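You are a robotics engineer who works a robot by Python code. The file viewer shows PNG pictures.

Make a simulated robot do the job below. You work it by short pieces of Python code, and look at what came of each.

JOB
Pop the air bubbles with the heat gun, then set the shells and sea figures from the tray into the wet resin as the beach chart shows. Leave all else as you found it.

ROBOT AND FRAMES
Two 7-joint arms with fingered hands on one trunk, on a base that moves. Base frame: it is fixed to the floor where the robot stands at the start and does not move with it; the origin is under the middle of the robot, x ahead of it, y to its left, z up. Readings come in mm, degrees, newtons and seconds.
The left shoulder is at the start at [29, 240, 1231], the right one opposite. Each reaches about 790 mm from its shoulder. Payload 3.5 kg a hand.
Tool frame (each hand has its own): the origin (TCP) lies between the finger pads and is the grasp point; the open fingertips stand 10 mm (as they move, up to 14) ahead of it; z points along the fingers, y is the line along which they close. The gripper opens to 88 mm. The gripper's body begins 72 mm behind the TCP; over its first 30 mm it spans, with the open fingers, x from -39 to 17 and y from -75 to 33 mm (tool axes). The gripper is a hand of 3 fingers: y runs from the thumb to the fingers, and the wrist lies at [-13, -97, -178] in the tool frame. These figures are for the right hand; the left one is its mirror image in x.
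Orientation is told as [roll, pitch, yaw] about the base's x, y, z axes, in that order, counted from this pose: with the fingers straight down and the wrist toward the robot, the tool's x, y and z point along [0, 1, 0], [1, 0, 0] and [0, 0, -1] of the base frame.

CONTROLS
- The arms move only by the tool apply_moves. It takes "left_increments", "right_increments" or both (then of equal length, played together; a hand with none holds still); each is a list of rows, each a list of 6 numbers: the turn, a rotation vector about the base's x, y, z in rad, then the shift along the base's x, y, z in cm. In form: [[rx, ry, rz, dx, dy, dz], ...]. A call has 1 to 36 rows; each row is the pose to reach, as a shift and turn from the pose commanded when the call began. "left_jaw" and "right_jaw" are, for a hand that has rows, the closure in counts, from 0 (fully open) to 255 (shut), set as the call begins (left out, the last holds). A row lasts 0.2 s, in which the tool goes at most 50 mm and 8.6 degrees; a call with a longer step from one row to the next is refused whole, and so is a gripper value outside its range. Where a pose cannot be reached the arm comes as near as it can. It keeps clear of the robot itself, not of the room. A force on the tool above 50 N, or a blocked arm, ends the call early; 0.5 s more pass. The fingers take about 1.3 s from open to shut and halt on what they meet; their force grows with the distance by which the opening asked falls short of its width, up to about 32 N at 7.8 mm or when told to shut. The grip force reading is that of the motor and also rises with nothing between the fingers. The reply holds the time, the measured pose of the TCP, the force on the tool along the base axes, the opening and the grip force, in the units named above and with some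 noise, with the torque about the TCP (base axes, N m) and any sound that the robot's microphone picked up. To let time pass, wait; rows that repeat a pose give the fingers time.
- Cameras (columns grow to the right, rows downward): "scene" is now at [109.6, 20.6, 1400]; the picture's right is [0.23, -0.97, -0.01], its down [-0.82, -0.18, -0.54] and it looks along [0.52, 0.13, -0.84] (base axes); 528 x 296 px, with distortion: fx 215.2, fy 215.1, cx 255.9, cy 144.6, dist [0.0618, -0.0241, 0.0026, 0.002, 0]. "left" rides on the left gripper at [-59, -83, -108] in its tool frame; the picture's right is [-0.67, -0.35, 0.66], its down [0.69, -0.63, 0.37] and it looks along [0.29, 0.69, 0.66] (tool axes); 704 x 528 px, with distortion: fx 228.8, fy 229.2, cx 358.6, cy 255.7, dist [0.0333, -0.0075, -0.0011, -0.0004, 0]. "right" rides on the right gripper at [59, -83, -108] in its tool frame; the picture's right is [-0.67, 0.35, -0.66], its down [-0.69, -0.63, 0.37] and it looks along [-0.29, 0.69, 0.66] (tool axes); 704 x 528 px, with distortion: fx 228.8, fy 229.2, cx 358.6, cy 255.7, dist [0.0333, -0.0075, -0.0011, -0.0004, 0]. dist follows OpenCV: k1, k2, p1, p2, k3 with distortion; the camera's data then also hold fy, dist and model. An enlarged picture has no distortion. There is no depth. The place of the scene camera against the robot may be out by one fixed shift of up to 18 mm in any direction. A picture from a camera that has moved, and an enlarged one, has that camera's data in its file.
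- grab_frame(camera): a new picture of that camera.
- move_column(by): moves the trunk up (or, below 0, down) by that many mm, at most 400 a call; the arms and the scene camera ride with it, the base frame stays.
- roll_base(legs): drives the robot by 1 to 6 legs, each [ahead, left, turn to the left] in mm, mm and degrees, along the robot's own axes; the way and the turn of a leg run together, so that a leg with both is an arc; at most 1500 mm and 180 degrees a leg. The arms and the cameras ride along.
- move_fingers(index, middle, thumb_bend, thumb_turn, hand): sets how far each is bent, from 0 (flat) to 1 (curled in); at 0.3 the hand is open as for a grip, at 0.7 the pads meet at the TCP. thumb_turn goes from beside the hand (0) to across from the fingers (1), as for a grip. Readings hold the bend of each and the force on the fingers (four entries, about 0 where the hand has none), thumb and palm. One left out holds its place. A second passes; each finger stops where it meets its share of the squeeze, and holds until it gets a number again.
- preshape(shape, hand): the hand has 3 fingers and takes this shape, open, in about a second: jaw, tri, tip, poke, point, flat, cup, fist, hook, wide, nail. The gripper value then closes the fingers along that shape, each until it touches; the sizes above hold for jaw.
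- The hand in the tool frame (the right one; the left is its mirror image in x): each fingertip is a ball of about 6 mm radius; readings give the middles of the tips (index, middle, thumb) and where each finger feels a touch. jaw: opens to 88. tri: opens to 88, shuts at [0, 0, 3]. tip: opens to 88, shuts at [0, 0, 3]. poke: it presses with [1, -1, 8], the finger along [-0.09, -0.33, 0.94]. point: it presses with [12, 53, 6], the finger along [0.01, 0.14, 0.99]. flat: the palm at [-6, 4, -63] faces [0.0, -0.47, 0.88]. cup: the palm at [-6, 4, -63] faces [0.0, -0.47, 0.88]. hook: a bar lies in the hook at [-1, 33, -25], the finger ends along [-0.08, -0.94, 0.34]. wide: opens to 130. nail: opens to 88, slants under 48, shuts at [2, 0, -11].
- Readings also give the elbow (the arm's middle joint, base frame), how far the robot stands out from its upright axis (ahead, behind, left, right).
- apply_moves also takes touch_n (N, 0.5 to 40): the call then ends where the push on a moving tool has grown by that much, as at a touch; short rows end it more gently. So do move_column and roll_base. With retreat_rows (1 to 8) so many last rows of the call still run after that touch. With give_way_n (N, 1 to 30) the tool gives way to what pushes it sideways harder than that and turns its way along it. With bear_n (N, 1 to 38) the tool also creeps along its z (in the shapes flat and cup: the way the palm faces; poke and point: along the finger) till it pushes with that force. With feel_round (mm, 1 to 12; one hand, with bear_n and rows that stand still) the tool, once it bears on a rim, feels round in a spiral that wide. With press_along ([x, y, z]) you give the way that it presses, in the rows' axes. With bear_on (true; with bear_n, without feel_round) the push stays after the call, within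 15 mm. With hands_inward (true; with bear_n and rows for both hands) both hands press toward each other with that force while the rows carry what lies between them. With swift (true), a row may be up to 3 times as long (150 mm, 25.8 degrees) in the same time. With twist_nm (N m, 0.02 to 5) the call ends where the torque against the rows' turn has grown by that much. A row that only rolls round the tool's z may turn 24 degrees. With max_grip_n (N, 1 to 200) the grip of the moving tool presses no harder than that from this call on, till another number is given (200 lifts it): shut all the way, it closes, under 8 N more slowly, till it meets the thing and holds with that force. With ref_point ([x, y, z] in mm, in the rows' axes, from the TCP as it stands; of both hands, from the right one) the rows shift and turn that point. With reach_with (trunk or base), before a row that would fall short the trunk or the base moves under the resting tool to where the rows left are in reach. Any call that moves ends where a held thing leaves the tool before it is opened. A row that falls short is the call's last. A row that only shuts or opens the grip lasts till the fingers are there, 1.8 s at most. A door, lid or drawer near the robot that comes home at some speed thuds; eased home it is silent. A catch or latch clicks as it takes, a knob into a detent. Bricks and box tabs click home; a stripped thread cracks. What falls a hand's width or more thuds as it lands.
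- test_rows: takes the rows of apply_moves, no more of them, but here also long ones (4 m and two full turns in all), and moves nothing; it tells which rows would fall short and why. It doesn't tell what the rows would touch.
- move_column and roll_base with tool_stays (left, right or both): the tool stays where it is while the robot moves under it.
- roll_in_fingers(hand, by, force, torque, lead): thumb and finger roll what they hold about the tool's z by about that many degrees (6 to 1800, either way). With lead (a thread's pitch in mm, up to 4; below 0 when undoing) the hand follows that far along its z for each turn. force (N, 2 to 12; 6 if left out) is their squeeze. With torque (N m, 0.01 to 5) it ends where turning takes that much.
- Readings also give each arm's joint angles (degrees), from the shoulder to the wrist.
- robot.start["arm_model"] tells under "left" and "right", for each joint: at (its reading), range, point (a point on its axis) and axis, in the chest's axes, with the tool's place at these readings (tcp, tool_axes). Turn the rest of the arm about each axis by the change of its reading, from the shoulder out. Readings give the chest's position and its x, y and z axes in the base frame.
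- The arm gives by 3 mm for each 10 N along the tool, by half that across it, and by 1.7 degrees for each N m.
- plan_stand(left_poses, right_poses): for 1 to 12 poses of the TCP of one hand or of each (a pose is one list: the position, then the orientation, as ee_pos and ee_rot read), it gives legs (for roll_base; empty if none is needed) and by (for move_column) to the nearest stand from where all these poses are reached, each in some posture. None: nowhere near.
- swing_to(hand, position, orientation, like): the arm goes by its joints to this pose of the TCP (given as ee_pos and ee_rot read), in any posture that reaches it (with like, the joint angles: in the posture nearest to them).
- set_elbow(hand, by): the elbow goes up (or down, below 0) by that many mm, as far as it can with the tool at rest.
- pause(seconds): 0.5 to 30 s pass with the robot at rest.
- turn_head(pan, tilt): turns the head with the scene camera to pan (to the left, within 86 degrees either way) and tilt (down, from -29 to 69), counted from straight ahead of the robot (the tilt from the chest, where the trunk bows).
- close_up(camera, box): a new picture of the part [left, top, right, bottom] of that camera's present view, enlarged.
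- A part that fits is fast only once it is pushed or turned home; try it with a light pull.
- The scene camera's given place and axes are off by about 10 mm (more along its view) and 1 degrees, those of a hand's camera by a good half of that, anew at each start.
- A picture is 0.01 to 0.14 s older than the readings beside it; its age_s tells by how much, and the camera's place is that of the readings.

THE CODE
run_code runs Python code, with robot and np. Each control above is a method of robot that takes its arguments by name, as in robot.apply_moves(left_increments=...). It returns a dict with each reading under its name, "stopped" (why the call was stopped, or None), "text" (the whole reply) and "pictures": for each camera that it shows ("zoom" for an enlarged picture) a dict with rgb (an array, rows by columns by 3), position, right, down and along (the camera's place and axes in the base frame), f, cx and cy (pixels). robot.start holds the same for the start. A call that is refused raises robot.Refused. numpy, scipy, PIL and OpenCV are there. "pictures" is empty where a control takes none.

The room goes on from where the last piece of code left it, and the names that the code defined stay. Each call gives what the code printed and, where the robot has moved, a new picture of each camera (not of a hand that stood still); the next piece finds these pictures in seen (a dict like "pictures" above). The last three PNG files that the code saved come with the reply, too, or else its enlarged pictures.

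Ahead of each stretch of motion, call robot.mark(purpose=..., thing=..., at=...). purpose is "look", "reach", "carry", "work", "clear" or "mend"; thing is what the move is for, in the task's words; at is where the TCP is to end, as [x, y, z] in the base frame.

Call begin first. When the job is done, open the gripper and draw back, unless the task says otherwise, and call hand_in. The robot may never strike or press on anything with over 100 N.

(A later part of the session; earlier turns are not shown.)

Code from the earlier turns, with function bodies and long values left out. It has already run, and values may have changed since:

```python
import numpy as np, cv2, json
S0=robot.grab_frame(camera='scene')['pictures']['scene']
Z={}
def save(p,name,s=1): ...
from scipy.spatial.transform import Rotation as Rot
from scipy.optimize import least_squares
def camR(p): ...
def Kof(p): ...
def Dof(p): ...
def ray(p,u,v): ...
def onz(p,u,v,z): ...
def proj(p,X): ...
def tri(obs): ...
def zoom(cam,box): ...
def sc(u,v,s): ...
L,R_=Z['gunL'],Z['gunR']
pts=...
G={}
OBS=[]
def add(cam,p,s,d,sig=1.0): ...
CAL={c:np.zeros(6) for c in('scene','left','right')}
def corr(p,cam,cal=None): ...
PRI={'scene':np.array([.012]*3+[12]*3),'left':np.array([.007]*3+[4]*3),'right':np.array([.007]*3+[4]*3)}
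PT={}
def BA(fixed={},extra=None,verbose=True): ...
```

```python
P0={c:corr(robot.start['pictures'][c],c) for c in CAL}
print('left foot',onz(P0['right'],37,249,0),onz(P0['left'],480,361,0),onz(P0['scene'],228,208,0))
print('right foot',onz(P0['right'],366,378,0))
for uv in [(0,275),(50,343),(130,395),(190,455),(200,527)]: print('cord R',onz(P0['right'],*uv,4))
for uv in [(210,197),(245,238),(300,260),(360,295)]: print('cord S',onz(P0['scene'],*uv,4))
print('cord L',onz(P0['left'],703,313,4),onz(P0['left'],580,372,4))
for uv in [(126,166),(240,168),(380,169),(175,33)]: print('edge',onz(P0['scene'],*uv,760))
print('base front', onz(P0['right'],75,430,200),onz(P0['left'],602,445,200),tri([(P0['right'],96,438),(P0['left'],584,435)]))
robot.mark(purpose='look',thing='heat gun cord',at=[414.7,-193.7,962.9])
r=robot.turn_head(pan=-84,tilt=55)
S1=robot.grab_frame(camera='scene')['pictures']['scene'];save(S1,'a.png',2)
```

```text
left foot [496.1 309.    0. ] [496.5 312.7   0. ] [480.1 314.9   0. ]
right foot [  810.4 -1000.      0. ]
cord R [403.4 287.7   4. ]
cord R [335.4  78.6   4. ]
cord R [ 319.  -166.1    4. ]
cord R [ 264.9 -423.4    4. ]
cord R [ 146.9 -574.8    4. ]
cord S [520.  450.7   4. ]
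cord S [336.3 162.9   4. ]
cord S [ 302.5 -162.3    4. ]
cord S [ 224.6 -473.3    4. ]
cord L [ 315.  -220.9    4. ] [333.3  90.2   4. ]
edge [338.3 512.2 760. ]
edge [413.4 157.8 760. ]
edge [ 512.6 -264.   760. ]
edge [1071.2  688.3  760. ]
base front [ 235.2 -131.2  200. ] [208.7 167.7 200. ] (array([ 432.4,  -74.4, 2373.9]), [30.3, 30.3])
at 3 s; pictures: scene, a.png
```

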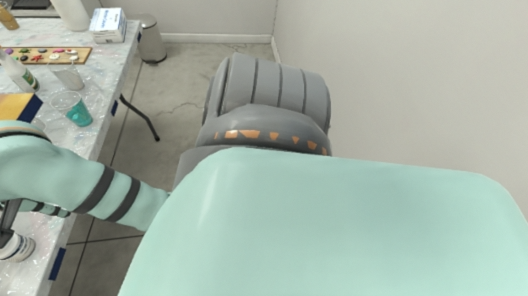

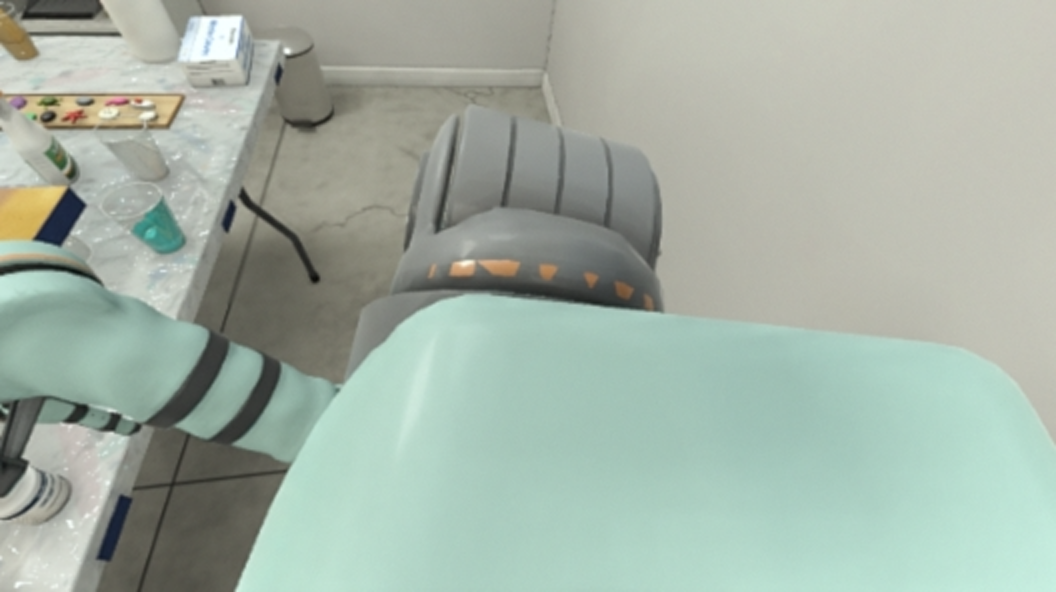

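```python
Z['trayB']=zoom('scene',[0,20,130,130])
save(Z['trayB'],'a.png',2)
th=np.radians(13.1);EU=np.array([np.sin(th),-np.cos(th),0]);EV=np.array([np.cos(th),np.sin(th),0])
def uv(X): X=np.array(X,float); return np.array([X@EU,X@EV,X[2]])
def xy(u,v,z): return u*EU+v*EV+np.array([0,0,z])
T=corr(Z['tray0'],'scene')
for k,(a,b,z) in dict(trayFR=(755,368,765),trayFL=(668,417,765),trayBR=(277,124,765),yfish=(282,143,770),turtle1=(247,155,770),white=(647,373,770),torch=(178,262,760),spray=(420,408,760),cupc=(570,500,760),blue=(378,138,760),black=(436,108,760),gold=(520,140,760),towel=(780,245,760),box=(790,358,760)).items():
    X=onz(T,*sc(a,b,2),z);print(k,X,uv(X))
for k in ['FL','BL','BR']: print(k,uv(PT[k]))
AM=robot.start['arm_model']
def fk(hand,q,full=False):
    m=AM[hand];Rm=np.eye(3);t=np.zeros(3);P=[];A=[]
    for i in range(7):
        a=np.array(m['axis'][i]);a/=np.linalg.norm(a);p=np.array(m['point'][i])
        P.append(Rm@p+t);A.append(Rm@a)
        Ri=Rot.from_rotvec(a*np.radians(q[i]-m['at'][i])).as_matrix()
        t=Rm@(p-Ri@p)+t;Rm=Rm@Ri
    X=Rm@np.array(m['tcp'])+t;Rt=Rm@np.array(m['tool_axes']).T
    return (X,Rt,np.array(P),np.array(A)) if full else (X,Rt)
R0=np.array([[0,1,0],[1,0,0],[0,0,-1.]]).T
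def rpy2R(r): return Rot.from_euler('xyz',r,degrees=True).as_matrix()@R0
def R2rpy(R): return Rot.from_matrix(R@R0.T).as_euler('xyz',degrees=True)
X,Rt,P,A=fk('right',AM['right']['at'],True);print(X,P,np.linalg.norm(np.diff(P,axis=0),axis=1))
for pose in [[*xy(1000,1090,770),0,0,13],[*xy(1000,1090,770),0,-20,13],[*xy(1000,900,770),0,0,13]]:
    print(robot.plan_stand(right_poses=[pose]))
```

```text
trayFR [ 848.1 -942.   765. ] [1109.7  612.5  765. ]
trayFL [ 822.5 -829.4  765. ] [994.2 613.1 765. ]
trayBR [1408.3 -810.2  765. ] [1108.3 1188.   765. ]
yfish [1356.6 -787.   770. ] [1074. 1143.  770.]
turtle1 [1345.6 -741.   770. ] [1026.7 1142.6  770. ]
white [ 872.2 -849.3  770. ] [1024.9  657.   770. ]
torch [1194.9 -591.8  760. ] [ 847.3 1029.7  760. ]
spray [ 915.9 -664.3  760. ] [854.6 741.5 760. ]
cupc [ 774.9 -699.5  760. ] [856.9 596.2 760. ]
blue [1347.8 -896.8  760. ] [1178.9 1109.5  760. ]
black [1388.8 -996.3  760. ] [1285.2 1126.9  760. ]
gold [ 1286.9 -1032.7   760. ] [1297.5 1019.3  760. ]
towel [ 1004.5 -1121.8   760. ] [1320.3  724.1  760. ]
box [ 853.2 -986.8  760. ] [1154.5  607.4  760. ]
FL [247.5 612.8 857.7]
BL [ 244.2 1078.3  857.3]
BR [ 706.3 1076.6  857.8]
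[ 439.7 -192.  -241.1] [[  38.3 -172.8    1.1]
 [  43.2 -240.     1.7]
 [  64.1 -233.3  -85.9]
 [ 140.9 -215.  -283.5]
 [ 217.8 -209.4 -226.5]
 [ 332.3 -204.6  -69.4]
 [ 368.  -204.7 -111.3]] [ 67.4  90.3 212.8  95.9 194.5  55. ]
{'stopped': None, 'text': 'legs: [[525.0, -750.0, 0.0], [0.0, 0.0, 30.0]]\nby: -200.0', 'legs': [[525.0, -750.0, 0.0], [0.0, 0.0, 30.0]], 'by': -200.0, 'pictures': {}}
{'stopped': None, 'text': 'legs: [[525.0, -750.0, 0.0], [0.0, 0.0, 30.0]]\nby: -200.0', 'legs': [[525.0, -750.0, 0.0], [0.0, 0.0, 30.0]], 'by': -200.0, 'pictures': {}}
{'stopped': None, 'text': 'legs: [[450.0, -450.0, 0.0]]\nby: -200.0', 'legs': [[450.0, -450.0, 0.0]], 'by': -200.0, 'pictures': {}}
at 3 s; pictures: scene, a.png
```

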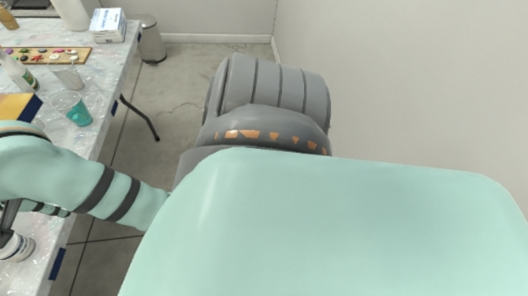

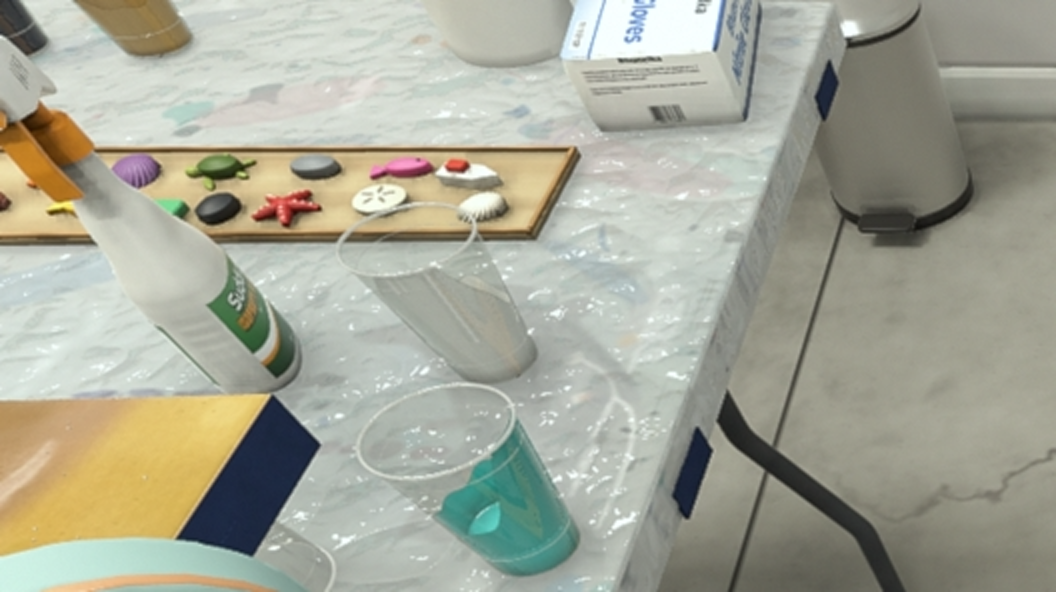

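```python
cL,cR,cS=corr(L,'left'),corr(R_,'right'),corr(Z['sw_S'],'scene')
def t3(l,r,s):
    o=[]
    if l:o.append((cL,*sc(*l,1.5)))
    if r:o.append((cR,*sc(*r,1.5)))
    if s:o.append((cS,*sc(*s,2)))
    return tri(o)
print('orange',t3((182,505),(603,160),(215,254)))
print('reddish',t3((216,306),(900,298),(386,293)))
print('grey',t3((605,548),(345,505),(505,518)))
sL,sR=corr(Z['sw_L'],'left'),corr(Z['sw_R'],'right')
print('knob top face',tri([(sL,*sc(302,308,1.5)),(sR,*sc(580,300,1.5)),(cS,*sc(460,304,2))]))
print('plate far end',tri([(sL,*sc(295,390,1.5)),(sR,*sc(428,253,1.5))]))
# barrel cylinder: fit tangent rays
sil=[(cL,1.5,[(470,114),(600,140),(690,160),(400,289),(430,304),(585,381),(605,389)]),(cR,1.5,[(800,386),(760,405),(620,469),(800,632),(850,596),(920,543)]),(cS,2,[(508,205),(522,250),(555,375),(650,160),(680,240),(705,300)])]
rays=[ray(p,*sc(u,v,s)) for p,s,l in sil for u,v in l]
def rc(x):
    o=np.array([600,x[0],x[1]]);a=np.array([1,x[2],x[3]]);a/=np.linalg.norm(a)
    return [abs((ro-o)@np.cross(a,d))/np.linalg.norm(np.cross(a,d))-x[4] for ro,d in rays]
s=least_squares(rc,[0,790,0.1,0,33]);print(s.x.round(3).tolist(),s.fun)
BO=np.array([600,s.x[0],s.x[1]]);BA_=np.array([1,s.x[2],s.x[3]]);BA_/=np.linalg.norm(BA_);BRAD=s.x[4]
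def onaxis(p,u,v):
    o,d=ray(p,u,v);M=np.c_[BA_,-d];t=np.linalg.lstsq(M,o-BO,rcond=None)[0];return t[0],np.linalg.norm(M@t-(o-BO))
print('nozzle',onaxis(cS,*sc(531,42,2)),onaxis(cR,*sc(982,398,1.5)),onaxis(cL,*sc(312,165,1.5)))
print('dial',(PT['dial']-BO)@BA_)
```

```text
orange (array([725.2, 205.1, 747.4]), [1.2, 0.6, 1.3])
reddish (array([630.6,  76. , 850.4]), [29.2, 59.7, 45.3])
grey (array([495.6,  69.5, 761. ]), [1.1, 4.2, 4.7])
knob top face (array([606.8,  75.8, 785.5]), [0.4, 0.4, 0.6])
plate far end (array([596.2,  83.6, 785.6]), [0.0, 0.0])
[3.176, 785.252, 0.111, 0.002, 37.273] [-0.9 -0.3 -0.6 -0.4 -0.3  0.1 -0.4  0.7  0.3 -0.  -0.8  0.   0.5  0.4
 -0.4  0.3  0.7  0.2  1. ]
nozzle (np.float64(177.77676830601538), np.float64(1.4253719069158721)) (np.float64(181.67407651239205), np.float64(0.0376735545060176)) (np.float64(188.06134173983205), np.float64(1.1239284259992832))
dial -93.83612947741202
at 3 s; pictures: none, as the robot has not moved
```

```python
ZT=748.
def ik(hand,X,Rt,q0,it=60,wnull=0.0):
    m=AM[hand];lo,hi=np.array(m['range']).T;lo=lo+3;hi=hi-3;q=np.array(q0,float)
    for _ in range(it):
        x,R,P,A=fk(hand,q,True)
        e=np.r_[X-x,200*Rot.from_matrix(Rt@R.T).as_rotvec()]
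        if np.linalg.norm(e)<0.3:break
        J=np.r_[np.cross(A,x-P).T,200*A.T]
        act=np.ones(7,bool)
        for k in range(3):
            Jk=J*act;dq=np.degrees(Jk.T@np.linalg.solve(Jk@Jk.T+100*np.eye(6),e))
            bad=((q<=lo+1e-6)&(dq<0))|((q>=hi-1e-6)&(dq>0))
            if not bad.any():break
            act&=~bad
        dq*=min(1,15/np.abs(dq).max());q=np.clip(q+dq,lo,hi)
    return q,np.linalg.norm(e),P
def chest_at(u,v,hd,z=1231.6,pitch=3.46,fx=-9):
    Rb=Rot.from_euler('z',hd,degrees=True).as_matrix()
    return xy(u,v,z)+Rb@[fx,0,0],Rb@Rot.from_euler('y',pitch,degrees=True).as_matrix()
def ikw(hand,ch,X,Rt,q0):
    q,e,P=ik(hand,ch[1].T@(X-ch[0]),ch[1].T@Rt,q0);return q,e,P@ch[1].T+ch[0]
# gun frame as it lies
ga=BA_.copy();gs=np.array([0,0,1.]);gh=np.cross(gs,ga);gh/=np.linalg.norm(gh)
gh=gh+np.array([0,0,-0.085]);gh/=np.linalg.norm(gh);gs=np.cross(ga,gh)
GR=np.c_[ga,gh,gs]
for k in ['screw0','screwbase','O','I','II','cyan','dot','ledred']: print(k,GR.T@(PT[k]-BO))
print('knob',GR.T@(np.array([606.8,75.8,785.5])-BO))
print('fillet',GR.T@(tri([(sL,*sc(445,10,1.5)),(sR,*sc(915,497,1.5))])[0]-BO),'rear neck',GR.T@(tri([(sL,*sc(660,278,1.5)),(sR,*sc(355,540,1.5))])[0]-BO))
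print('trunk free to',[onz(P0['scene'],c,295,750).round() for c in (150,220,260,300,350)])
Rg=rpy2R([0,0,-83.7]);Xg=BO+ga*33+[0,0,-17]
def sweepR(phi,tilt,psi):
    a=np.array([0,0,-1.]);y=np.array([np.cos(np.radians(phi)),np.sin(np.radians(phi)),0]);R=np.c_[a,y,np.cross(a,y)]
    ax=np.array([np.sin(np.radians(psi)),-np.cos(np.radians(psi)),0])
    return Rot.from_rotvec(ax*np.radians(tilt)).as_matrix()@R
def interp(X0,Ra,X1,Rb,n):
    rv=Rot.from_matrix(Rb@Ra.T).as_rotvec()
    return [(X0+(X1-X0)*t,Rot.from_rotvec(rv*t).as_matrix()@Ra) for t in np.linspace(0,1,n+1)[1:]]
def follow(hand,ch,q,X0,Ra,X1,Rb,n=8):
    em=0
    for X,R in interp(X0,Ra,X1,Rb,n):
        q,e,P=ikw(hand,ch,X,R,q);em=max(em,e)
    return q,em,P
for (u,v,hd) in [(480,280,-5),(520,280,-5),(450,280,-15),(560,280,0)]:
    ch=chest_at(u,v,hd);q=AM['left']['at'];x,R=fk('left',q);x=ch[1]@x+ch[0];R=ch[1]@R
    q,e,P=follow('left',ch,q,x,R,Xg,Rg);print((u,v,hd),'grasp',q,round(e,1),'elbow',uv(P[3]))
    sh=P[1];x,R=Xg,Rg
    for (cu,cv) in [(265,630),(690,630),(690,1060),(265,1060)]:
        A=xy(cu,cv,858);d=A-sh;psi=np.degrees(np.arctan2(d[1],d[0]));dist=np.linalg.norm(d[:2])
        tilt=np.clip((dist-600)/8,0,25);Rn=sweepR(psi+np.clip(dist/15,0,45),tilt,psi);Xn=A-Rn[:,0]*(80+147)
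        q,e,P=follow('left',ch,q,x,R,Xn,Rn);x,R=Xn,Rn;print('   ',cu,cv,round(dist),round(tilt),q,round(e,1),'elbow',uv(P[3]))
```

```text
screw0 [-24.2  50.9  17.4]
screwbase [-53.6 162.4  17.8]
O [-17.2  64.2  17.6]
I [-16.8  77.   17.3]
II [-17.5  89.9  17.9]
cyan [-28.6 127.3  17.2]
dot [-39.7 151.6  17.3]
ledred [ 42.7 -26.1  27.2]
knob [14.8 71.2  6.3]
fillet [13.4 34.9 15.6] rear neck [-42.4  50.4  16.2]
trunk free to [array([ 54., 274., 750.]), array([ 91., 114., 750.]), array([113.,  23., 750.]), array([136., -67., 750.]), array([ 165., -179.,  750.])]
(480, 280, -5) grasp [ -19.6   40.5   13.9   93.   113.  -100.8  -67.7] 0.2 elbow [  45.4  363.8 1017.8]
    265 630 254 0 [-53.5  40.7  21.1 141.  161.  -17.  -15.5] 1.4 elbow [  23.3  222.6 1114.2]
    690 630 500 0 [ 43.5  37.  -60.6 117.1 161.   21.1 -29.7] 18.3 elbow [ 201.   627.9 1052.6]
    690 1060 808 25 [ 57.3  -1.1  19.4  24.7 160.5 -49.9 -55.9] 0.2 elbow [ 385.4  621.1 1070.5]
    265 1060 684 10 [ 21.5  30.7   8.4  80.  150.3   4.5 -37.2] 0.2 elbow [159.6 549.4 996.3]
(520, 280, -5) grasp [ -19.3   41.7   17.8   86.6  116.5 -105.2  -72. ] 0.3 elbow [  80.2  367.7 1022.8]
    265 630 256 0 [-57.2  33.8  25.3 141.  161.  -15.9 -16.3] 0.9 elbow [  87.1  189.8 1114.1]
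    690 630 466 0 [ 39.2  43.8 -58.5 122.7 161.   18.7 -28.2] 21.7 elbow [ 200.7  616.9 1058. ]
    690 1060 788 23 [ 48.1  -0.6  14.7  42.6 154.3 -38.5 -50.8] 0.2 elbow [ 404.6  598.  1032.5]
    265 1060 685 11 [ 20.   31.6  11.7  79.5 149.2   4.2 -36. ] 0.3 elbow [190.6 543.7 996.6]
(450, 280, -15) grasp [-33.8  40.   17.   99.5 112.5 -88.5 -71.1] 0.2 elbow [  12.4  374.5 1046.8]
    265 630 222 0 [-61.1  28.9  25.6 141.  161.  -28.7 -12. ] 7.1 elbow [  23.5  237.4 1120.9]
    690 630 495 0 [ 39.   41.7 -55.7 118.9 161.   21.2 -29.9] 26.3 elbow [ 202.3  665.1 1052.4]
    690 1060 787 23 [ 46.    2.8  18.2  45.4 152.7 -37.2 -49.5] 0.2 elbow [ 370.4  620.  1026.3]
    265 1060 651 6 [ 10.8  41.7  10.   87.3 151.8  13.6 -31.4] 0.2 elbow [ 107.5  575.7 1014.3]
(560, 280, 0) grasp [ -10.5   42.9   17.1   77.3  117.9 -113.   -73.7] 0.2 elbow [ 117.9  374.1 1017.3]
    265 630 278 0 [-52.1  33.   26.2 139.8 140.3 -12.1   3. ] 0.3 elbow [ 137.2  167.8 1091.8]
    690 630 449 0 [ 38.6  45.8 -59.  124.8 161.   16.8 -27. ] 17.0 elbow [ 202.4  584.8 1061.9]
    690 1060 787 23 [ 48.9  -1.9  13.   41.4 155.  -38.8 -51.3] 0.2 elbow [ 426.3  586.  1035.5]
    265 1060 704 13 [ 24.7  26.9  14.1  73.8 149.3  -3.2 -38.5] 0.2 elbow [237.9 532.5 994.8]
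at 3 s; pictures: none, as the robot has not moved
```

```python
def Rz(d): return Rot.from_euler('z',d,degrees=True).as_matrix()
def gunR(phi,tf,tl):
    # table frame: phi heading of tool y from table-forward, tf forward tilt, tl left tilt of the jet
    a=EV*np.tan(np.radians(tf))-EU*np.tan(np.radians(tl))+[0,0,-1];a/=np.linalg.norm(a)
    y=Rz(phi)@EV;y=y-a*(y@a);y/=np.linalg.norm(y);return np.c_[a,y,np.cross(a,y)]
def ikbest(hand,ch,X,R,q0):
    # best margin over the elbow's swing
    m=AM[hand];lo,hi=np.array(m['range']).T
    q,e,P=ikw(hand,ch,X,R,q0);best=(-1e9,q,e,P)
    for sg in (1,-1):
        qq=q.copy();nprev=None
        for k in range(14):
            x,Rr,Pp,A=fk(hand,qq,True);J=np.r_[np.cross(A,x-Pp).T,200*A.T];n=np.linalg.svd(J)[2][-1]
            if nprev is None: n=n*sg
            elif n@nprev<0:n=-n
            nprev=n
            qq,e2,P2=ikw(hand,ch,X,R,qq+(8*n if k else 0))
            mg=min((qq-lo).min(),(hi-qq).min(),abs(qq[5])-15)-e2
            if mg>best[0]:best=(mg,qq.copy(),e2,P2)
    return best
q0=[10,40,10,90,130,-80,-60]
for (u,v,hd) in [(520,280,-5),(560,290,5)]:
  ch=chest_at(u,v,hd);print(u,v,hd)
  for (cu,cv) in [(265,630),(690,630),(480,850),(690,1060),(265,1060)]:
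    out=[]
    for phi in (-45,-25,-5,15,35):
        for tf,tl in ((0,0),(20,0),(20,15),(28,-15)):
            R=gunR(phi,tf,tl);X=xy(cu,cv,858)-R[:,0]*227
            b=ikbest('left',ch,X,R,q0);out.append(int(b[0]))
    print(cu,cv,np.array(out).reshape(5,4).T.tolist())
```

```text
520 280 -5
265 630 [[-52, 3, 19, 8, -21], [-54, -26, 3, 10, 6], [7, 10, 5, -1, -5], [-126, -113, -81, -34, -28]]
690 630 [[35, 22, 15, 16, 13], [22, 15, 13, 21, -38], [25, 18, 17, 24, 22], [21, 18, 19, 5, -37]]
480 850 [[30, 41, 41, 26, 22], [26, 39, 31, 18, 3], [42, 38, 26, 20, 0], [8, 22, 24, 18, 7]]
690 1060 [[-142, -74, -48, 4, 22], [-92, -16, 22, 14, 2], [-75, -16, 6, 9, 2], [-83, -35, 13, 14, 2]]
265 1060 [[-139, -117, -55, 30, 25], [-110, -62, -7, 45, 32], [-78, -30, 40, 47, 29], [-288, -82, -25, 38, 32]]
560 290 5
265 630 [[-61, -3, 19, 14, -11], [-68, -35, 2, 13, 10], [2, 12, 11, 6, 3], [-138, -111, -73, -27, 3]]
690 630 [[37, 24, 15, 14, 17], [24, 16, 14, 18, -6], [26, 17, 15, 7, 23], [24, 19, 21, 12, -9]]
480 850 [[29, 40, 43, 32, 25], [23, 35, 37, 23, 25], [39, 44, 32, 24, 5], [3, 20, 25, 22, 12]]
690 1060 [[-174, -78, -54, -20, -1], [-111, -31, 3, 15, -1], [-90, -50, -21, 9, 2], [-81, -53, -12, 13, 2]]
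265 1060 [[-157, -149, -87, -16, 38], [-140, -94, -39, 35, 33], [-108, -62, -9, 46, 30], [-335, -105, -51, -7, 33]]
at 3 s; pictures: none, as the robot has not moved
```

```python
ST=(585,245,0);ch=chest_at(*ST);print(xy(ST[0],ST[1],0))
q=AM['left']['at'];x,R=fk('left',q);x=ch[1]@x+ch[0];R=ch[1]@R
q,e,P=follow('left',ch,q,x,R,Xg,Rg);print('grasp',q,round(e,1),'elbow',uv(P[3]),'sh',uv(P[1]))
def pokeR(Rgun,tilt=15):
    a,h,s=Rgun[:,0],-Rgun[:,1],-Rgun[:,2]
    R=np.c_[-a,-h,s]
    return R@Rot.from_euler('x',tilt,degrees=True).as_matrix()
for (tu,tv,tz,phi,tl) in [(260,650,1130,-10,20),(280,650,1130,0,20),(300,650,1130,10,25),(260,680,1100,10,15)]:
    Rs=gunR(phi,0,tl);Xs=xy(tu,tv,tz)
    q2,e,P=follow('left',ch,q,Xg,Rg,Xs,Rs);print((tu,tv,tz,phi,tl),'L',q2,round(e,1),'elbow',uv(P[3]))
    Rp=pokeR(Rs);tip=Xs+Rs@np.array([17-33,-60,-17+3]);Xp=tip-Rp@[12,53,0]
    qr=AM['right']['at'];x,R=fk('right',qr);x=ch[1]@x+ch[0];R=ch[1]@R
    qr,e,P=follow('right',ch,qr,x,R,Xp,Rp);print('    R',qr,round(e,1),'elbow',uv(P[3]),'wrist',uv(P[5]),'z',Rp[:,2].round(2).tolist())
    print('    handle end',uv(Xs+Rs@[-110,-240,-17]))
for (cu,cv,phi,tf) in [(280,650,-5,-10),(480,650,-20,-10),(670,650,-25,-10),(670,850,-15,5),(670,1040,5,20),(480,1040,15,15),(280,1040,20,15),(280,850,5,0)]:
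    R=gunR(phi,tf,0);X=xy(cu,cv,858)-R[:,0]*227;b=ikbest('left',ch,X,R,q0);print(cu,cv,int(b[0]),b[1],'elbow',uv(b[3][3]),'handle end',uv(X+R@[-110,-240,-17]))
```

```text
[ 371.2 -514.2    0. ]
grasp [  -1.3   44.2   18.2   64.1  117.3 -118.1  -76.7] 0.3 elbow [ 148.2  385.3 1019.5] sh [ 357.2  327.7 1230.4]
(260, 650, 1130, -10, 20) L [-30.7  64.8  39.3 108.8 156.1 -70.5  33.3] 0.3 elbow [  68.5  299.5 1141.1]
    R [ 40.9 -20.  -69.7  84.7 -34.9 -22.6 169. ] 30.2 elbow [ 716.4  402.7 1010.2] wrist [ 446.2  468.  1082.9] z [-0.31, 0.89, 0.34]
    handle end [ 245.   416.  1252.5]
(280, 650, 1130, 0, 20) L [-37.7  62.6  41.  119.2 146.  -52.   31.1] 0.2 elbow [  70.4  270.3 1146.1]
    R [ 32.7 -20.  -64.3  81.2  73.1   1.1  42.5] 0.3 elbow [717.5 376.3 991.8] wrist [ 461.8  491.6 1054.3] z [-0.46, 0.83, 0.33]
    handle end [ 301.6  410.  1239.2]
(300, 650, 1130, 10, 25) L [-40.7  59.9  42.7 130.3 122.  -39.1  43.6] 0.2 elbow [  74.8  252.1 1143.5]
    R [ 25.1 -20.  -54.6  79.3 128.1 -26.5  -4.1] 0.1 elbow [718.7 351.5 977.8] wrist [ 495.1  524.3 1029.6] z [-0.58, 0.71, 0.39]
    handle end [ 365.6  410.3 1220.8]
(260, 680, 1100, 10, 15) L [-33.1  56.6  33.9 115.5 141.5 -43.   24.9] 0.2 elbow [  84.3  268.6 1110. ]
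    R [ 42.3 -20.  -58.6  67.  140.9 -18.4 -11.4] 0.2 elbow [ 718.5  412.  1016.4] wrist [ 470.8  556.6 1034.7] z [-0.61, 0.76, 0.24]
    handle end [ 311.2  440.6 1200.2]
280 650 27 [   3.8   23.4   49.4  103.1  136.7 -109.8   74.4] elbow [227.1 383.  962.8] handle end [ 241.8  474.6 1231.1]
480 650 31 [  2.7  44.5   0.8 112.9 131.8 -55.   49. ] elbow [ 158.8  404.5 1015.2] handle end [ 380.9  492.6 1227.9]
670 650 36 [ 19.3  14.3 -10.5 107.9  96.5 -60.6  66.4] elbow [323.9 455.4 956.1] handle end [ 551.9  502.1 1226.3]
670 850 35 [ 35.6  12.3  -3.1  79.7 102.2 -53.5  35.6] elbow [362.8 528.3 997.1] handle end [ 591.2  594.1 1173.9]
670 1040 28 [ 55.7   6.8   9.9  35.  132.5 -43.6 -29.2] elbow [ 425.5  588.1 1070.2] handle end [ 675.3  698.7 1092.4]
480 1040 35 [ 43.5  13.6  27.8  54.6 110.5 -50.6   0. ] elbow [ 358.   562.1 1028.1] handle end [ 527.8  725.  1122.5]
280 1040 32 [ 54.3  26.9  77.2  34.1  91.1 -84.9   3. ] elbow [ 295.4  598.3 1088.8] handle end [ 348.7  730.1 1123.8]
280 850 47 [ 27.9  24.6  49.5  76.  114.8 -98.3  50.7] elbow [263.  505.  999.9] handle end [ 284.   609.4 1195. ]
at 3 s; pictures: none, as the robot has not moved
```

```python
for (tu,tv,tz,phi,tf) in [(560,610,1160,-45,-15),(560,610,1160,-30,-15),(520,610,1160,-30,-15),(560,610,1160,-15,-15),(520,620,1140,-20,-15)]:
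    Rs=gunR(phi,tf,0);Xs=xy(tu,tv,tz)
    q2,e,P=follow('left',ch,q,Xg,Rg,Xs,Rs);print((tu,tv,tz,phi,tf),'L',q2,round(e,1),'elbow',uv(P[3]))
    for tl in (0,15):
        Rp=pokeR(Rs,tl);tip=Xs+Rs@np.array([17-33,-60,-17+3]);Xp=tip-Rp@[12,53,0]
        qr=AM['right']['at'];x,R=fk('right',qr);x=ch[1]@x+ch[0];R=ch[1]@R
        qr,e,P=follow('right',ch,qr,x,R,Xp,Rp);print('    R',qr,round(e,1),'elbow',uv(P[3]),'wrist',uv(P[5]),'z',Rp[:,2].round(2).tolist(),int(ikbest('right',ch,Xp,Rp,qr)[0]))
    print('    handle end',uv(Xs+Rs@[-110,-240,-17]))
```

```text
(560, 610, 1160, -45, -15) L [ 16.3  40.4  -6.9 119.4 139.9 -67.3  66.2] 0.1 elbow [ 197.8  466.3 1011.9]
    R [  29.5  -20.   -71.8  125.8   -4.3 -123.3  169. ] 17.3 elbow [715.4 361.  984.1] wrist [ 535.2  355.6 1207.8] z [0.52, 0.83, -0.19] -9
    R [  16.9  -20.   -67.2  134.2   -1.2 -106.5  146.7] 24.1 elbow [711.9 313.3 965.3] wrist [ 582.3  364.6 1216.7] z [0.29, 0.95, -0.13] 7
    handle end [ 375.6  489.2 1306.2]
(560, 610, 1160, -30, -15) L [ 13.1  61.1 -15.6 131.4 129.1 -32.1  59.7] 0.3 elbow [ 124.6  457.6 1085.2]
    R [  14.2  -20.   -68.9  137.5   -1.7 -108.1  144.9] 33.2 elbow [710.  301.4 962.5] wrist [ 592.9  352.5 1219.9] z [0.29, 0.95, -0.13] 6
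    R [  5.6 -20.  -57.8 141.   16.9 -95.4 123.5] 34.2 elbow [707.4 270.5 956.5] wrist [ 637.8  385.7 1210.4] z [0.04, 1.0, -0.07] -8
    handle end [ 422.3  447.9 1317.3]
(520, 610, 1160, -30, -15) L [  4.8  64.2  -7.2 130.2 143.3 -38.1  50.5] 0.2 elbow [ 104.9  427.8 1096.3]
    R [  28.7  -20.   -70.4  130.     3.9 -116.6  163.4] 20.9 elbow [715.5 358.6 982.8] wrist [ 553.   352.5 1219.7] z [0.29, 0.95, -0.13] 3
    R [ 10.6 -20.  -62.6 137.   12.  -95.4 131.5] 22.2 elbow [709.4 289.2 959.5] wrist [ 607.3  378.7 1212.8] z [0.04, 1.0, -0.07] 6
    handle end [ 382.3  447.9 1317.3]
(560, 610, 1160, -15, -15) L [  5.   35.2   0.1 141.   90.9 -57.4  99.7] 5.4 elbow [198.7 407.1 985. ]
    R [  4.8 -20.  -57.4 141.   17.  -94.2 122.1] 43.6 elbow [706.9 267.3 956.2] wrist [ 639.4  387.1 1208.5] z [0.03, 1.0, -0.07] -25
    R [  6.7 -20.  -36.8 141.   56.  -99.3 109.6] 28.9 elbow [716.3 281.4 955. ] wrist [ 701.9  436.6 1196.4] z [-0.22, 0.98, -0.0] -21
    handle end [ 479.5  419.5 1324.9]
(520, 620, 1140, -20, -15) L [  0.1  65.3  -7.6 134.4 124.3 -26.   58.8] 0.2 elbow [  97.4  410.6 1099.5]
    R [  2.5 -20.  -66.1 135.8   2.5 -89.5 126.6] 22.3 elbow [702.2 254.  956.3] wrist [ 599.3  372.1 1197.2] z [0.12, 0.99, -0.09] 7
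    R [  0.2 -20.  -52.7 138.6  30.8 -88.7 110.2] 14.2 elbow [704.7 249.3 954.7] wrist [ 648.   407.2 1188. ] z [-0.13, 0.99, -0.03] 5
    handle end [ 419.5  437.3 1302.8]
at 3 s; pictures: none, as the robot has not moved
```

```python
import time,itertools
t0=time.time();resu=[]
def pokeR(Rgun,tilt=15,roll=0):
    a,h,s=Rgun[:,0],-Rgun[:,1],-Rgun[:,2]
    R=np.c_[-a,-h,s]
    return R@Rot.from_euler('z',roll,degrees=True).as_matrix()@Rot.from_euler('x',tilt,degrees=True).as_matrix()
def marg(hand,q):
    lo,hi=np.array(AM[hand]['range']).T;return min((q-lo).min(),(hi-q).min(),abs(q[5])-15)
for tu,tv,tz,phi,tl in itertools.product((400,470),(700,770),(1200,),(-30,-10),(35,45)):
    Rs=gunR(phi,0,tl);Xs=xy(tu,tv,tz);b=ikbest('left',ch,Xs,Rs,q0)
    hit=uv(Xs+Rs[:,0]*(858-tz)/Rs[2,0]);o=[]
    for roll in (0,-35,35):
        Rp=pokeR(Rs,15,roll);tip=Xs+Rs@np.array([17-33,-60,-17+3]);Xp=tip-Rp@[12,53,0]
        br=ikbest('right',ch,Xp,Rp,[20,0,-30,110,40,-80,90]);o.append((int(br[0]),int(br[1][5]),int(br[3][5][0]-371)))
    print((tu,tv,tz,phi,tl),'L',int(b[0]),b[1].round(),'hit',hit[:2].round(),o)
print(time.time()-t0)
```

```text
(400, 700, 1200, -30, 35) L 24 [  25.   58.   19.  110.  139. -109.   89.] hit [161. 700.] [(-11, -30, 206), (-25, -25, 219), (-10, -39, 222)]
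(400, 700, 1200, -30, 45) L 28 [  26.   70.   13.  113.  136. -102.   87.] hit [ 58. 700.] [(-26, -18, 216), (10, 97, 226), (-5, -24, 224)]
(400, 700, 1200, -10, 35) L 23 [-32. 100.  41. 121. 137. -38.  53.] hit [161. 700.] [(-5, -9, 251), (20, 77, 276), (10, -25, 263)]
(400, 700, 1200, -10, 45) L 22 [-41. 104.  53. 121. 127. -44.  64.] hit [ 58. 700.] [(23, 76, 251), (14, 85, 274), (3, -18, 264)]
(400, 770, 1200, -30, 35) L 28 [  38.   52.   15.   93.  136. -119.   86.] hit [161. 770.] [(-16, -23, 275), (13, 82, 291), (-4, -32, 285)]
(400, 770, 1200, -30, 45) L 32 [  41.   57.    9.   97.  132. -119.   89.] hit [ 58. 770.] [(-37, -13, 285), (8, 89, 294), (-4, -16, 290)]
(400, 770, 1200, -10, 35) L 35 [ 21.  82.   1. 108. 124. -62.  67.] hit [161. 770.] [(27, 63, 320), (17, 75, 344), (7, -22, 331)]
(400, 770, 1200, -10, 45) L 33 [ 28.  79.   1. 110. 118. -76.  78.] hit [ 58. 770.] [(22, 70, 319), (9, 84, 342), (3, -18, 332)]
(470, 700, 1200, -30, 35) L 28 [ 31.  67.   2. 115. 130. -86.  85.] hit [231. 700.] [(8, -28, 214), (23, 61, 238), (5, -46, 226)]
(470, 700, 1200, -30, 45) L 26 [  37.   64.    1.  117.  127. -101.   98.] hit [128. 700.] [(-4, -10, 219), (22, 73, 242), (8, -29, 233)]
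(470, 700, 1200, -10, 35) L 15 [ 20.  86.   1. 129. 108. -53.  89.] hit [231. 700.] [(7, -22, 267), (33, 78, 292), (17, -34, 279)]
(470, 700, 1200, -10, 45) L 14 [ 30.  75.   1. 129. 108. -80. 101.] hit [128. 700.] [(36, 72, 266), (27, 88, 290), (10, -25, 280)]
(470, 770, 1200, -30, 35) L 37 [  43.   44.   10.   98.  126. -116.   92.] hit [231. 770.] [(5, -20, 283), (24, 65, 307), (8, -38, 294)]
(470, 770, 1200, -30, 45) L 39 [  47.   53.    1.  101.  124. -113.   94.] hit [128. 770.] [(-14, -5, 289), (22, 81, 310), (7, -22, 301)]
(470, 770, 1200, -10, 35) L 30 [ 33.  65.  -1. 113. 108. -76.  87.] hit [231. 770.] [(5, -24, 335), (30, 74, 360), (15, -32, 347)]
(470, 770, 1200, -10, 45) L 29 [ 40.  59.   0. 114. 106. -96.  96.] hit [128. 770.] [(6, -22, 335), (24, 87, 358), (10, -28, 348)]
28.73802399635315
at 3 s; pictures: none, as the robot has not moved
```

```python
t0=time.time()
for tu,tv,tz,phi,tf in itertools.product((520,600),(730,),(1200,1260),(-25,-10),(0,30)):
    Rs=gunR(phi,tf,0);Xs=xy(tu,tv,tz);b=ikbest('left',ch,Xs,Rs,q0)
    o=[]
    for roll in (0,30):
        Rp=pokeR(Rs,15,roll);tip=Xs+Rs@np.array([17-33,-60,-17+3]);Xp=tip-Rp@[12,53,0]
        br=ikbest('right',ch,Xp,Rp,[20,0,-30,110,40,-80,90]);o.append((int(br[0]),br[1].round().astype(int).tolist(),int(br[3][5][0]-371)))
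    print((tu,tv,tz,phi,tf),'L',int(b[0]),b[1].round(),'d',round((858-tz)/Rs[2,0]-147),o)
print(time.time()-t0)
```

```text
(520, 730, 1200, -25, 0) L 34 [ 24.  46.   1. 109. 129. -59.  60.] d 195 [(22, [42, 2, -47, 122, 20, -62, 134], 261), (13, [44, -7, -39, 122, 39, -85, 159], 262)]
(520, 730, 1200, -25, 30) L 38 [ 33.  16.  23. 105. 125. -99.  48.] d 248 [(4, [12, -16, -38, 105, 61, -20, 18], 287), (21, [34, 3, -53, 115, -6, -37, 146], 262)]
(520, 730, 1200, -10, 0) L 22 [ 18.  46.   2. 122. 100. -45.  77.] d 195 [(23, [36, 1, -34, 120, 55, -59, 101], 309), (22, [44, 0, -30, 121, 64, -80, 142], 310)]
(520, 730, 1200, -10, 30) L 27 [ 18.  37.   5. 116. 117. -45.  28.] d 248 [(20, [24, -3, -34, 108, 80, -35, 26], 334), (26, [32, 5, -40, 117, 51, -41, 96], 309)]
(520, 730, 1260, -25, 0) L 33 [ 31.  52.   0. 111. 130. -57.  68.] d 255 [(21, [52, 1, -42, 123, 28, -73, 141], 261), (7, [52, -15, -30, 121, 46, -99, 160], 262)]
(520, 730, 1260, -25, 30) L 37 [ 36.  30.  16. 106. 126. -85.  50.] d 317 [(17, [46, 8, -56, 112, -31, -33, 151], 287), (23, [41, 0, -49, 119, 5, -48, 145], 262)]
(520, 730, 1260, -10, 0) L 21 [ 25.  58.  -0. 123. 100. -40.  88.] d 255 [(22, [47, 2, -31, 122, 56, -66, 114], 309), (20, [56, 0, -26, 121, 69, -87, 152], 310)]
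(520, 730, 1260, -10, 30) L 25 [ 24.  43.   6. 118. 112. -43.  42.] d 317 [(20, [33, 0, -34, 113, 65, -36, 49], 334), (23, [39, 2, -35, 120, 51, -53, 106], 309)]
(600, 730, 1200, -25, 0) L 33 [ 31.  27.   1. 110. 108. -68.  73.] d 195 [(14, [24, -7, -29, 130, 42, -71, 102], 280), (13, [34, -9, -25, 131, 53, -96, 145], 280)]
(600, 730, 1200, -25, 30) L 38 [ 33.  28.  -0. 106. 117. -66.  36.] d 248 [(13, [10, -10, -29, 114, 73, -31, 19], 305), (20, [18, 0, -36, 124, 34, -38, 98], 280)]
(600, 730, 1200, -10, 0) L 22 [ 26.  25.  -1. 122.  81. -60.  89.] d 195 [(18, [28, -2, -18, 126, 74, -75, 91], 328), (17, [37, -5, -13, 127, 81, -99, 135], 328)]
(600, 730, 1200, -10, 30) L 27 [ 24.  20.   2. 116.  96. -52.  39.] d 248 [(25, [22, 7, -26, 113, 94, -41, 24], 352), (21, [21, 0, -22, 123, 75, -61, 79], 327)]
(600, 730, 1260, -25, 0) L 32 [ 38.  33.  -1. 111. 108. -65.  82.] d 255 [(12, [37, -7, -25, 131, 45, -82, 117], 280), (13, [48, -9, -20, 130, 60, -107, 158], 280)]
(600, 730, 1260, -25, 30) L 37 [ 40.  34.  -1. 107. 117. -64.  45.] d 317 [(15, [19, -8, -30, 119, 51, -33, 49], 305), (16, [25, -5, -32, 128, 34, -52, 108], 280)]
(600, 730, 1260, -10, 0) L 20 [ 34.  31.  -1. 123.  81. -62. 102.] d 255 [(17, [38, -5, -13, 127, 75, -86, 103], 328), (18, [49, 0, -11, 126, 85, -101, 147], 328)]
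(600, 730, 1260, -10, 30) L 23 [  97.   81. -103.  121.   88.   42.   50.] d 317 [(25, [28, 5, -22, 118, 83, -46, 43], 352), (18, [31, 0, -19, 126, 72, -67, 94], 327)]
5.214205265045166
at 3 s; pictures: none, as the robot has not moved
```

```python
LAST={}
def upd(r):
    for k,v in r.items():
        if k not in('pictures','text'): LAST[k]=v
    return r
upd(r)
def pose(h): return np.array(LAST[h+'_ee_pos'],float),rpy2R(LAST[h+'_ee_rot'])
def dense(X0,Ra,wps,blend=30):
    Xs=[X0];Rs=[Ra]
    for X,R in wps:
        X=np.array(X,float);R=Rs[-1] if R is None else R
        n=int(max(np.linalg.norm(X-Xs[-1])/2,np.degrees(Rot.from_matrix(R@Rs[-1].T).magnitude())/0.5,1))
        for x,r in interp(Xs[-1],Rs[-1],X,R,n): Xs.append(x);Rs.append(r)
    Xs=np.array(Xs);Q=Rot.from_matrix(np.array(Rs)).as_quat()
    for i in range(1,len(Q)):
        if Q[i]@Q[i-1]<0:Q[i]*=-1
    k=int(blend/2)
    if k>0 and len(wps)>1:
        X2=Xs.copy();Q2=Q.copy()
        for i in range(len(Xs)):
            w=min(k,i,len(Xs)-1-i);X2[i]=Xs[i-w:i+w+1].mean(0);Q2[i]=Q[i-w:i+w+1].mean(0)
        Xs,Q=X2,Q2
    return Xs,Rot.from_quat(Q)
def plan(h,wps,v=40,w=7.5,n=None,blend=30,ramp=2.5,start=None):
    X0,Ra=start or pose(h);Xs,Rs=dense(X0,Ra,wps,blend)
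    ds=np.maximum(np.linalg.norm(np.diff(Xs,axis=0),axis=1)/v,np.degrees((Rs[1:]*Rs[:-1].inv()).magnitude())/w)+1e-9
    S=np.r_[0,np.cumsum(ds)];Ltot=S[-1]
    def prof(m):
        t=np.arange(m)+0.5;return np.minimum(1,np.minimum(t+.3,m-t+.3)/ramp) if ramp else np.ones(m)
    m=1
    while prof(m).sum()<Ltot:m+=1
    if n:m=max(m,n)
    s=np.cumsum(prof(m));s=s/s[-1]*Ltot
    from scipy.spatial.transform import Slerp
    Xo=np.array([np.interp(s,S,Xs[:,j]) for j in range(3)]).T;Ro=Slerp(S,Rs)(np.clip(s,0,Ltot))
    return [[*map(float,(Ro[i]*Rot.from_matrix(Ra).inv()).as_rotvec()),*map(float,(Xo[i]-X0)/10)] for i in range(m)]
def brief(r):
    s='t %.1f stopped=%s'%(r.get('t',0),r.get('stopped'))
    for h in('left','right'):
        s+='\n %s %s %s F%s T%s w%.1f g%.1f q%s'%(h[0],r[h+'_ee_pos'],r[h+'_ee_rot'],r[h+'_wrist_force'],r[h+'_torque'],r[h+'_width'],r[h+'_grasp_force'],np.round(r[h+'_joint angles']).astype(int).tolist())
    known=set(robot.start)
    ex=[l for l in r['text'].split('\n') if l.split(':')[0] not in known]
    print(s,*ex,sep='\n ')
def rows2(left,right,**k):
    n=max([len(plan(h,w,**k)) for h,w in(('left',left),('right',right)) if w]);k['n']=max(n,k.get('n') or 0)
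    return {h+'_increments':plan(h,w,**k) for h,w in(('left',left),('right',right)) if w}
def test(left=None,right=None,**k):
    d=rows2(left,right,**k);t=robot.test_rows(**d);print('rows',len(list(d.values())[0]),t['text']);return t
def go(left=None,right=None,opt={},quiet=False,**k):
    r=upd(robot.apply_moves(**rows2(left,right,**k),**opt))
    if not quiet or r['stopped']: brief(r)
    return r
B=xy(585,245,0)
Xpre=Xg-B+[0,0,190];print(Xpre)
Xr=np.array([330,-230,1070.])
test(left=[(Xpre,Rg)],right=[(Xr,None)])
```

```text
[261.6 521.1 958.3]
rows 14 right hand would fall short: row 9, 10, 11, 12, 13, 14 (row 9: joint 4, 6 at its end (1 is at the shoulder); short by 13.0 mm and 0.0 degrees; the last pose is in reach with the trunk moved by 50.0 mm; with reach_with the robot looks for a place from which the rows are in reach)
left fingertips at the last pose, as now bent (base frame): [[260.0, 473.0, 956.0], [274.0, 473.0, 955.0], [254.0, 572.0, 957.0]]
right fingertips at the last pose, as now bent (base frame): [[379.0, -224.0, 1070.0], [380.0, -238.0, 1069.0], [280.0, -229.0, 1071.0]]
at 3 s; pictures: scene
```

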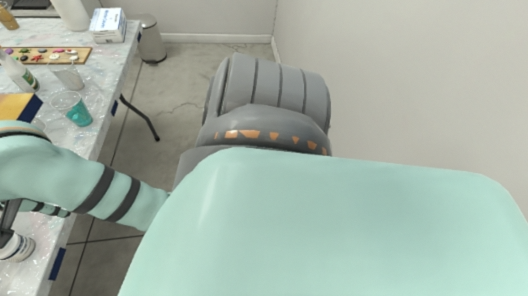

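```python
Rsw=gunR(-18,10,0);Xsw=xy(560,760,1255)
Rp=pokeR(Rsw,15,10);print(R2rpy(Rp),Rp.round(2).tolist())
Xr=np.array([410,-180,1100.])
t=test(left=[(Xpre,Rg)],right=[(Xr,Rp)])
qr=AM['right']['at'];c0=chest_at(0,0,0);x,R=pose('right')
print(follow('right',c0,qr,x,R,Xr,Rp))
```

```text
[93.1 -0.3 10.1] [[0.0, 0.98, -0.18], [-0.05, 0.18, 0.98], [1.0, 0.01, 0.05]]
rows 15 every row is in reach
left fingertips at the last pose, as now bent (base frame): [[260.0, 473.0, 956.0], [274.0, 473.0, 955.0], [254.0, 572.0, 957.0]]
right fingertips at the last pose, as now bent (base frame): [[458.0, -169.0, 1107.0], [458.0, -167.0, 1093.0], [360.0, -186.0, 1101.0]]
(array([  27.4,  -13.4,   47.9,  114. ,  128.9, -139.1,   86. ]), np.float64(0.2724550943146462), array([[  29.3, -172.8, 1230.4],
       [  38.6, -239.5, 1232. ],
       [  69.6, -216. , 1150.5],
       [ 164.5, -179.1,  963.7],
       [ 234.8, -240.8,  984.7],
       [ 345.8, -371.1, 1077.1],
       [ 370.7, -322.1, 1079.6]]))
at 3 s; pictures: scene
```

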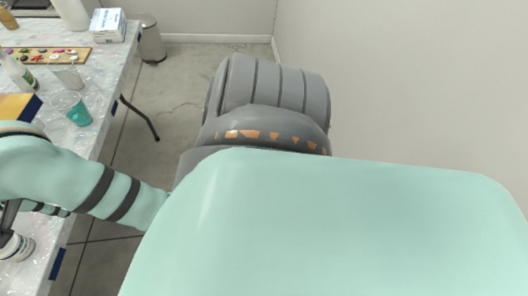

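```python
Rpark=rpy2R([75,0,-30]);Xr=np.array([420,-200,1090.])
t=robot.test_rows(**rows2([(Xpre,Rg)],[(Xr,Rpark)]));print(t['text'][:80])
assert 'every row' in t['text']
robot.mark(purpose='reach',thing='heat gun',at=[float(x) for x in Xg])
r=go(left=[(Xpre,Rg)],right=[(Xr,Rpark)])
r=upd(robot.turn_head(pan=0,tilt=62))
print(r['stands out'])
```

```text
every row is in reach
left fingertips at the last pose, as now bent (base frame)
t 6.9 stopped=None
 l [260.4, 525.0, 957.1] [0.4, -0.4, -83.5] F[0.6, -0.1, -0.1] T[0.0, 0.0, 0.01] w87.6 g0.0 q[-10, 58, 30, 89, 149, -137, -41]
 r [419.4, -197.3, 1090.3] [74.9, 0.1, -30.1] F[0.8, 0.4, -0.1] T[0.01, -0.03, -0.01] w87.6 g0.0 q[-2, 12, 10, 141, 58, -71, 87]
 left joints allow a turn about the tool's z of: [170.0, -300.0]
 right joints allow a turn about the tool's z of: [50.0, -30.0]
[473.0, 265.0, 681.0, 366.0]
at 9 s; pictures: scene, right, left
```

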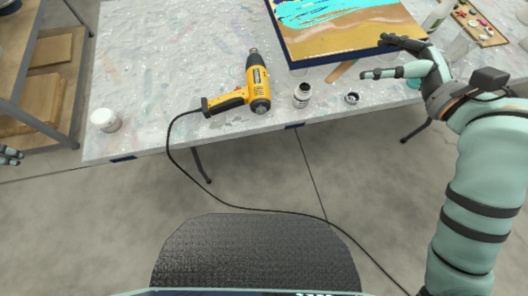

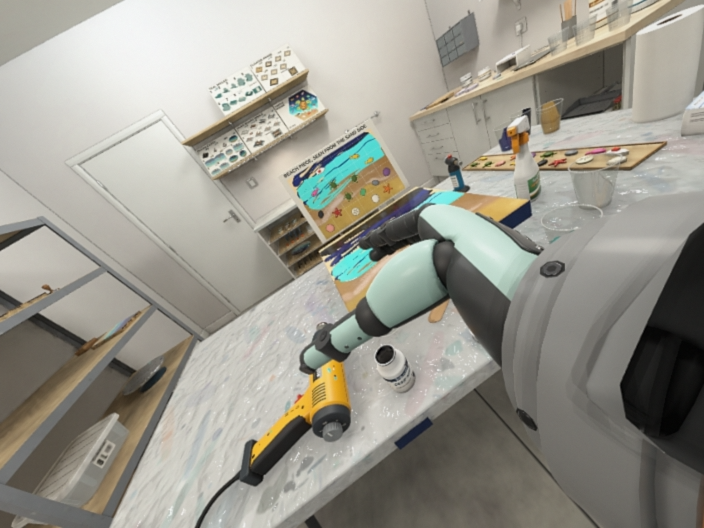

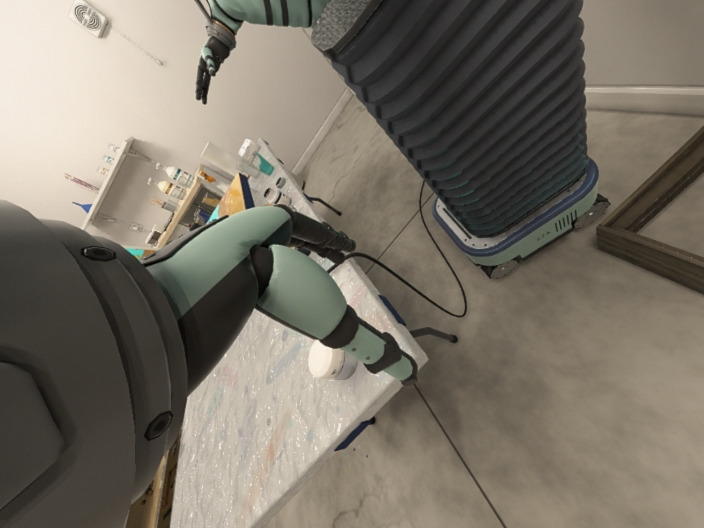

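```python
V1={c:seen[c] for c in seen}
cs,cl=corr(V1['scene'],'scene'),corr(V1['left'],'left')
zb=zoom('left',[280,0,660,290]);save(zb,'a.png',1.5)
zs=zoom('scene',[130,170,390,296]);save(zs,'b.png',2)
for z in (750,800,850,900,950):
    print(z,[onz(cs,*p,z)[:2].round() for p in [(150,287),(165,245),(190,219),(215,212),(260,212),(300,214),(330,226),(350,252),(362,290)]])
# silhouette of front in left camera: intersect with plane y=const
for p in [(312,42),(340,82),(370,118),(400,152),(425,183),(445,210),(433,208)]:
    o,d=ray(cl,*p);print(p,[(o+d*(y-o[1])/d[1]).round() for y in (60,0,-60)])
```

```text
750 [array([ 28., 251.]), array([115., 235.]), array([177., 181.]), array([195., 117.]), array([197.,  -6.]), array([ 194., -114.]), array([ 166., -190.]), array([ 107., -231.]), array([  30., -243.])]
800 [array([ 35., 231.]), array([115., 216.]), array([172., 167.]), array([188., 107.]), array([190.,  -5.]), array([ 187., -104.]), array([ 161., -174.]), array([ 107., -211.]), array([  37., -223.])]
850 [array([ 41., 211.]), array([115., 197.]), array([166., 153.]), array([182.,  98.]), array([183.,  -4.]), array([180., -95.]), array([ 157., -158.]), array([ 108., -192.]), array([  43., -203.])]
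900 [array([ 48., 191.]), array([114., 178.]), array([161., 138.]), array([175.,  89.]), array([176.,  -3.]), array([174., -85.]), array([ 152., -142.]), array([ 108., -173.]), array([  50., -183.])]
950 [array([ 55., 171.]), array([114., 160.]), array([156., 124.]), array([168.,  80.]), array([169.,  -3.]), array([167., -75.]), array([ 148., -127.]), array([ 108., -154.]), array([  57., -162.])]
(312, 42) [array([174.,  60., 984.]), array([171.,   0., 976.]), array([169., -60., 967.])]
(340, 82) [array([179.,  60., 913.]), array([178.,   0., 896.]), array([176., -60., 880.])]
(370, 118) [array([179.,  60., 822.]), array([177.,   0., 795.]), array([175., -60., 768.])]
(400, 152) [array([176.,  60., 705.]), array([173.,   0., 666.]), array([171., -60., 626.])]
(425, 183) [array([177.,  60., 570.]), array([175.,   0., 515.]), array([173., -60., 460.])]
(445, 210) [array([183.,  60., 418.]), array([182.,   0., 346.]), array([181., -60., 274.])]
(433, 208) [array([206.,  60., 464.]), array([208.,   0., 398.]), array([209., -60., 331.])]
at 9 s; pictures: a.png, b.png
```

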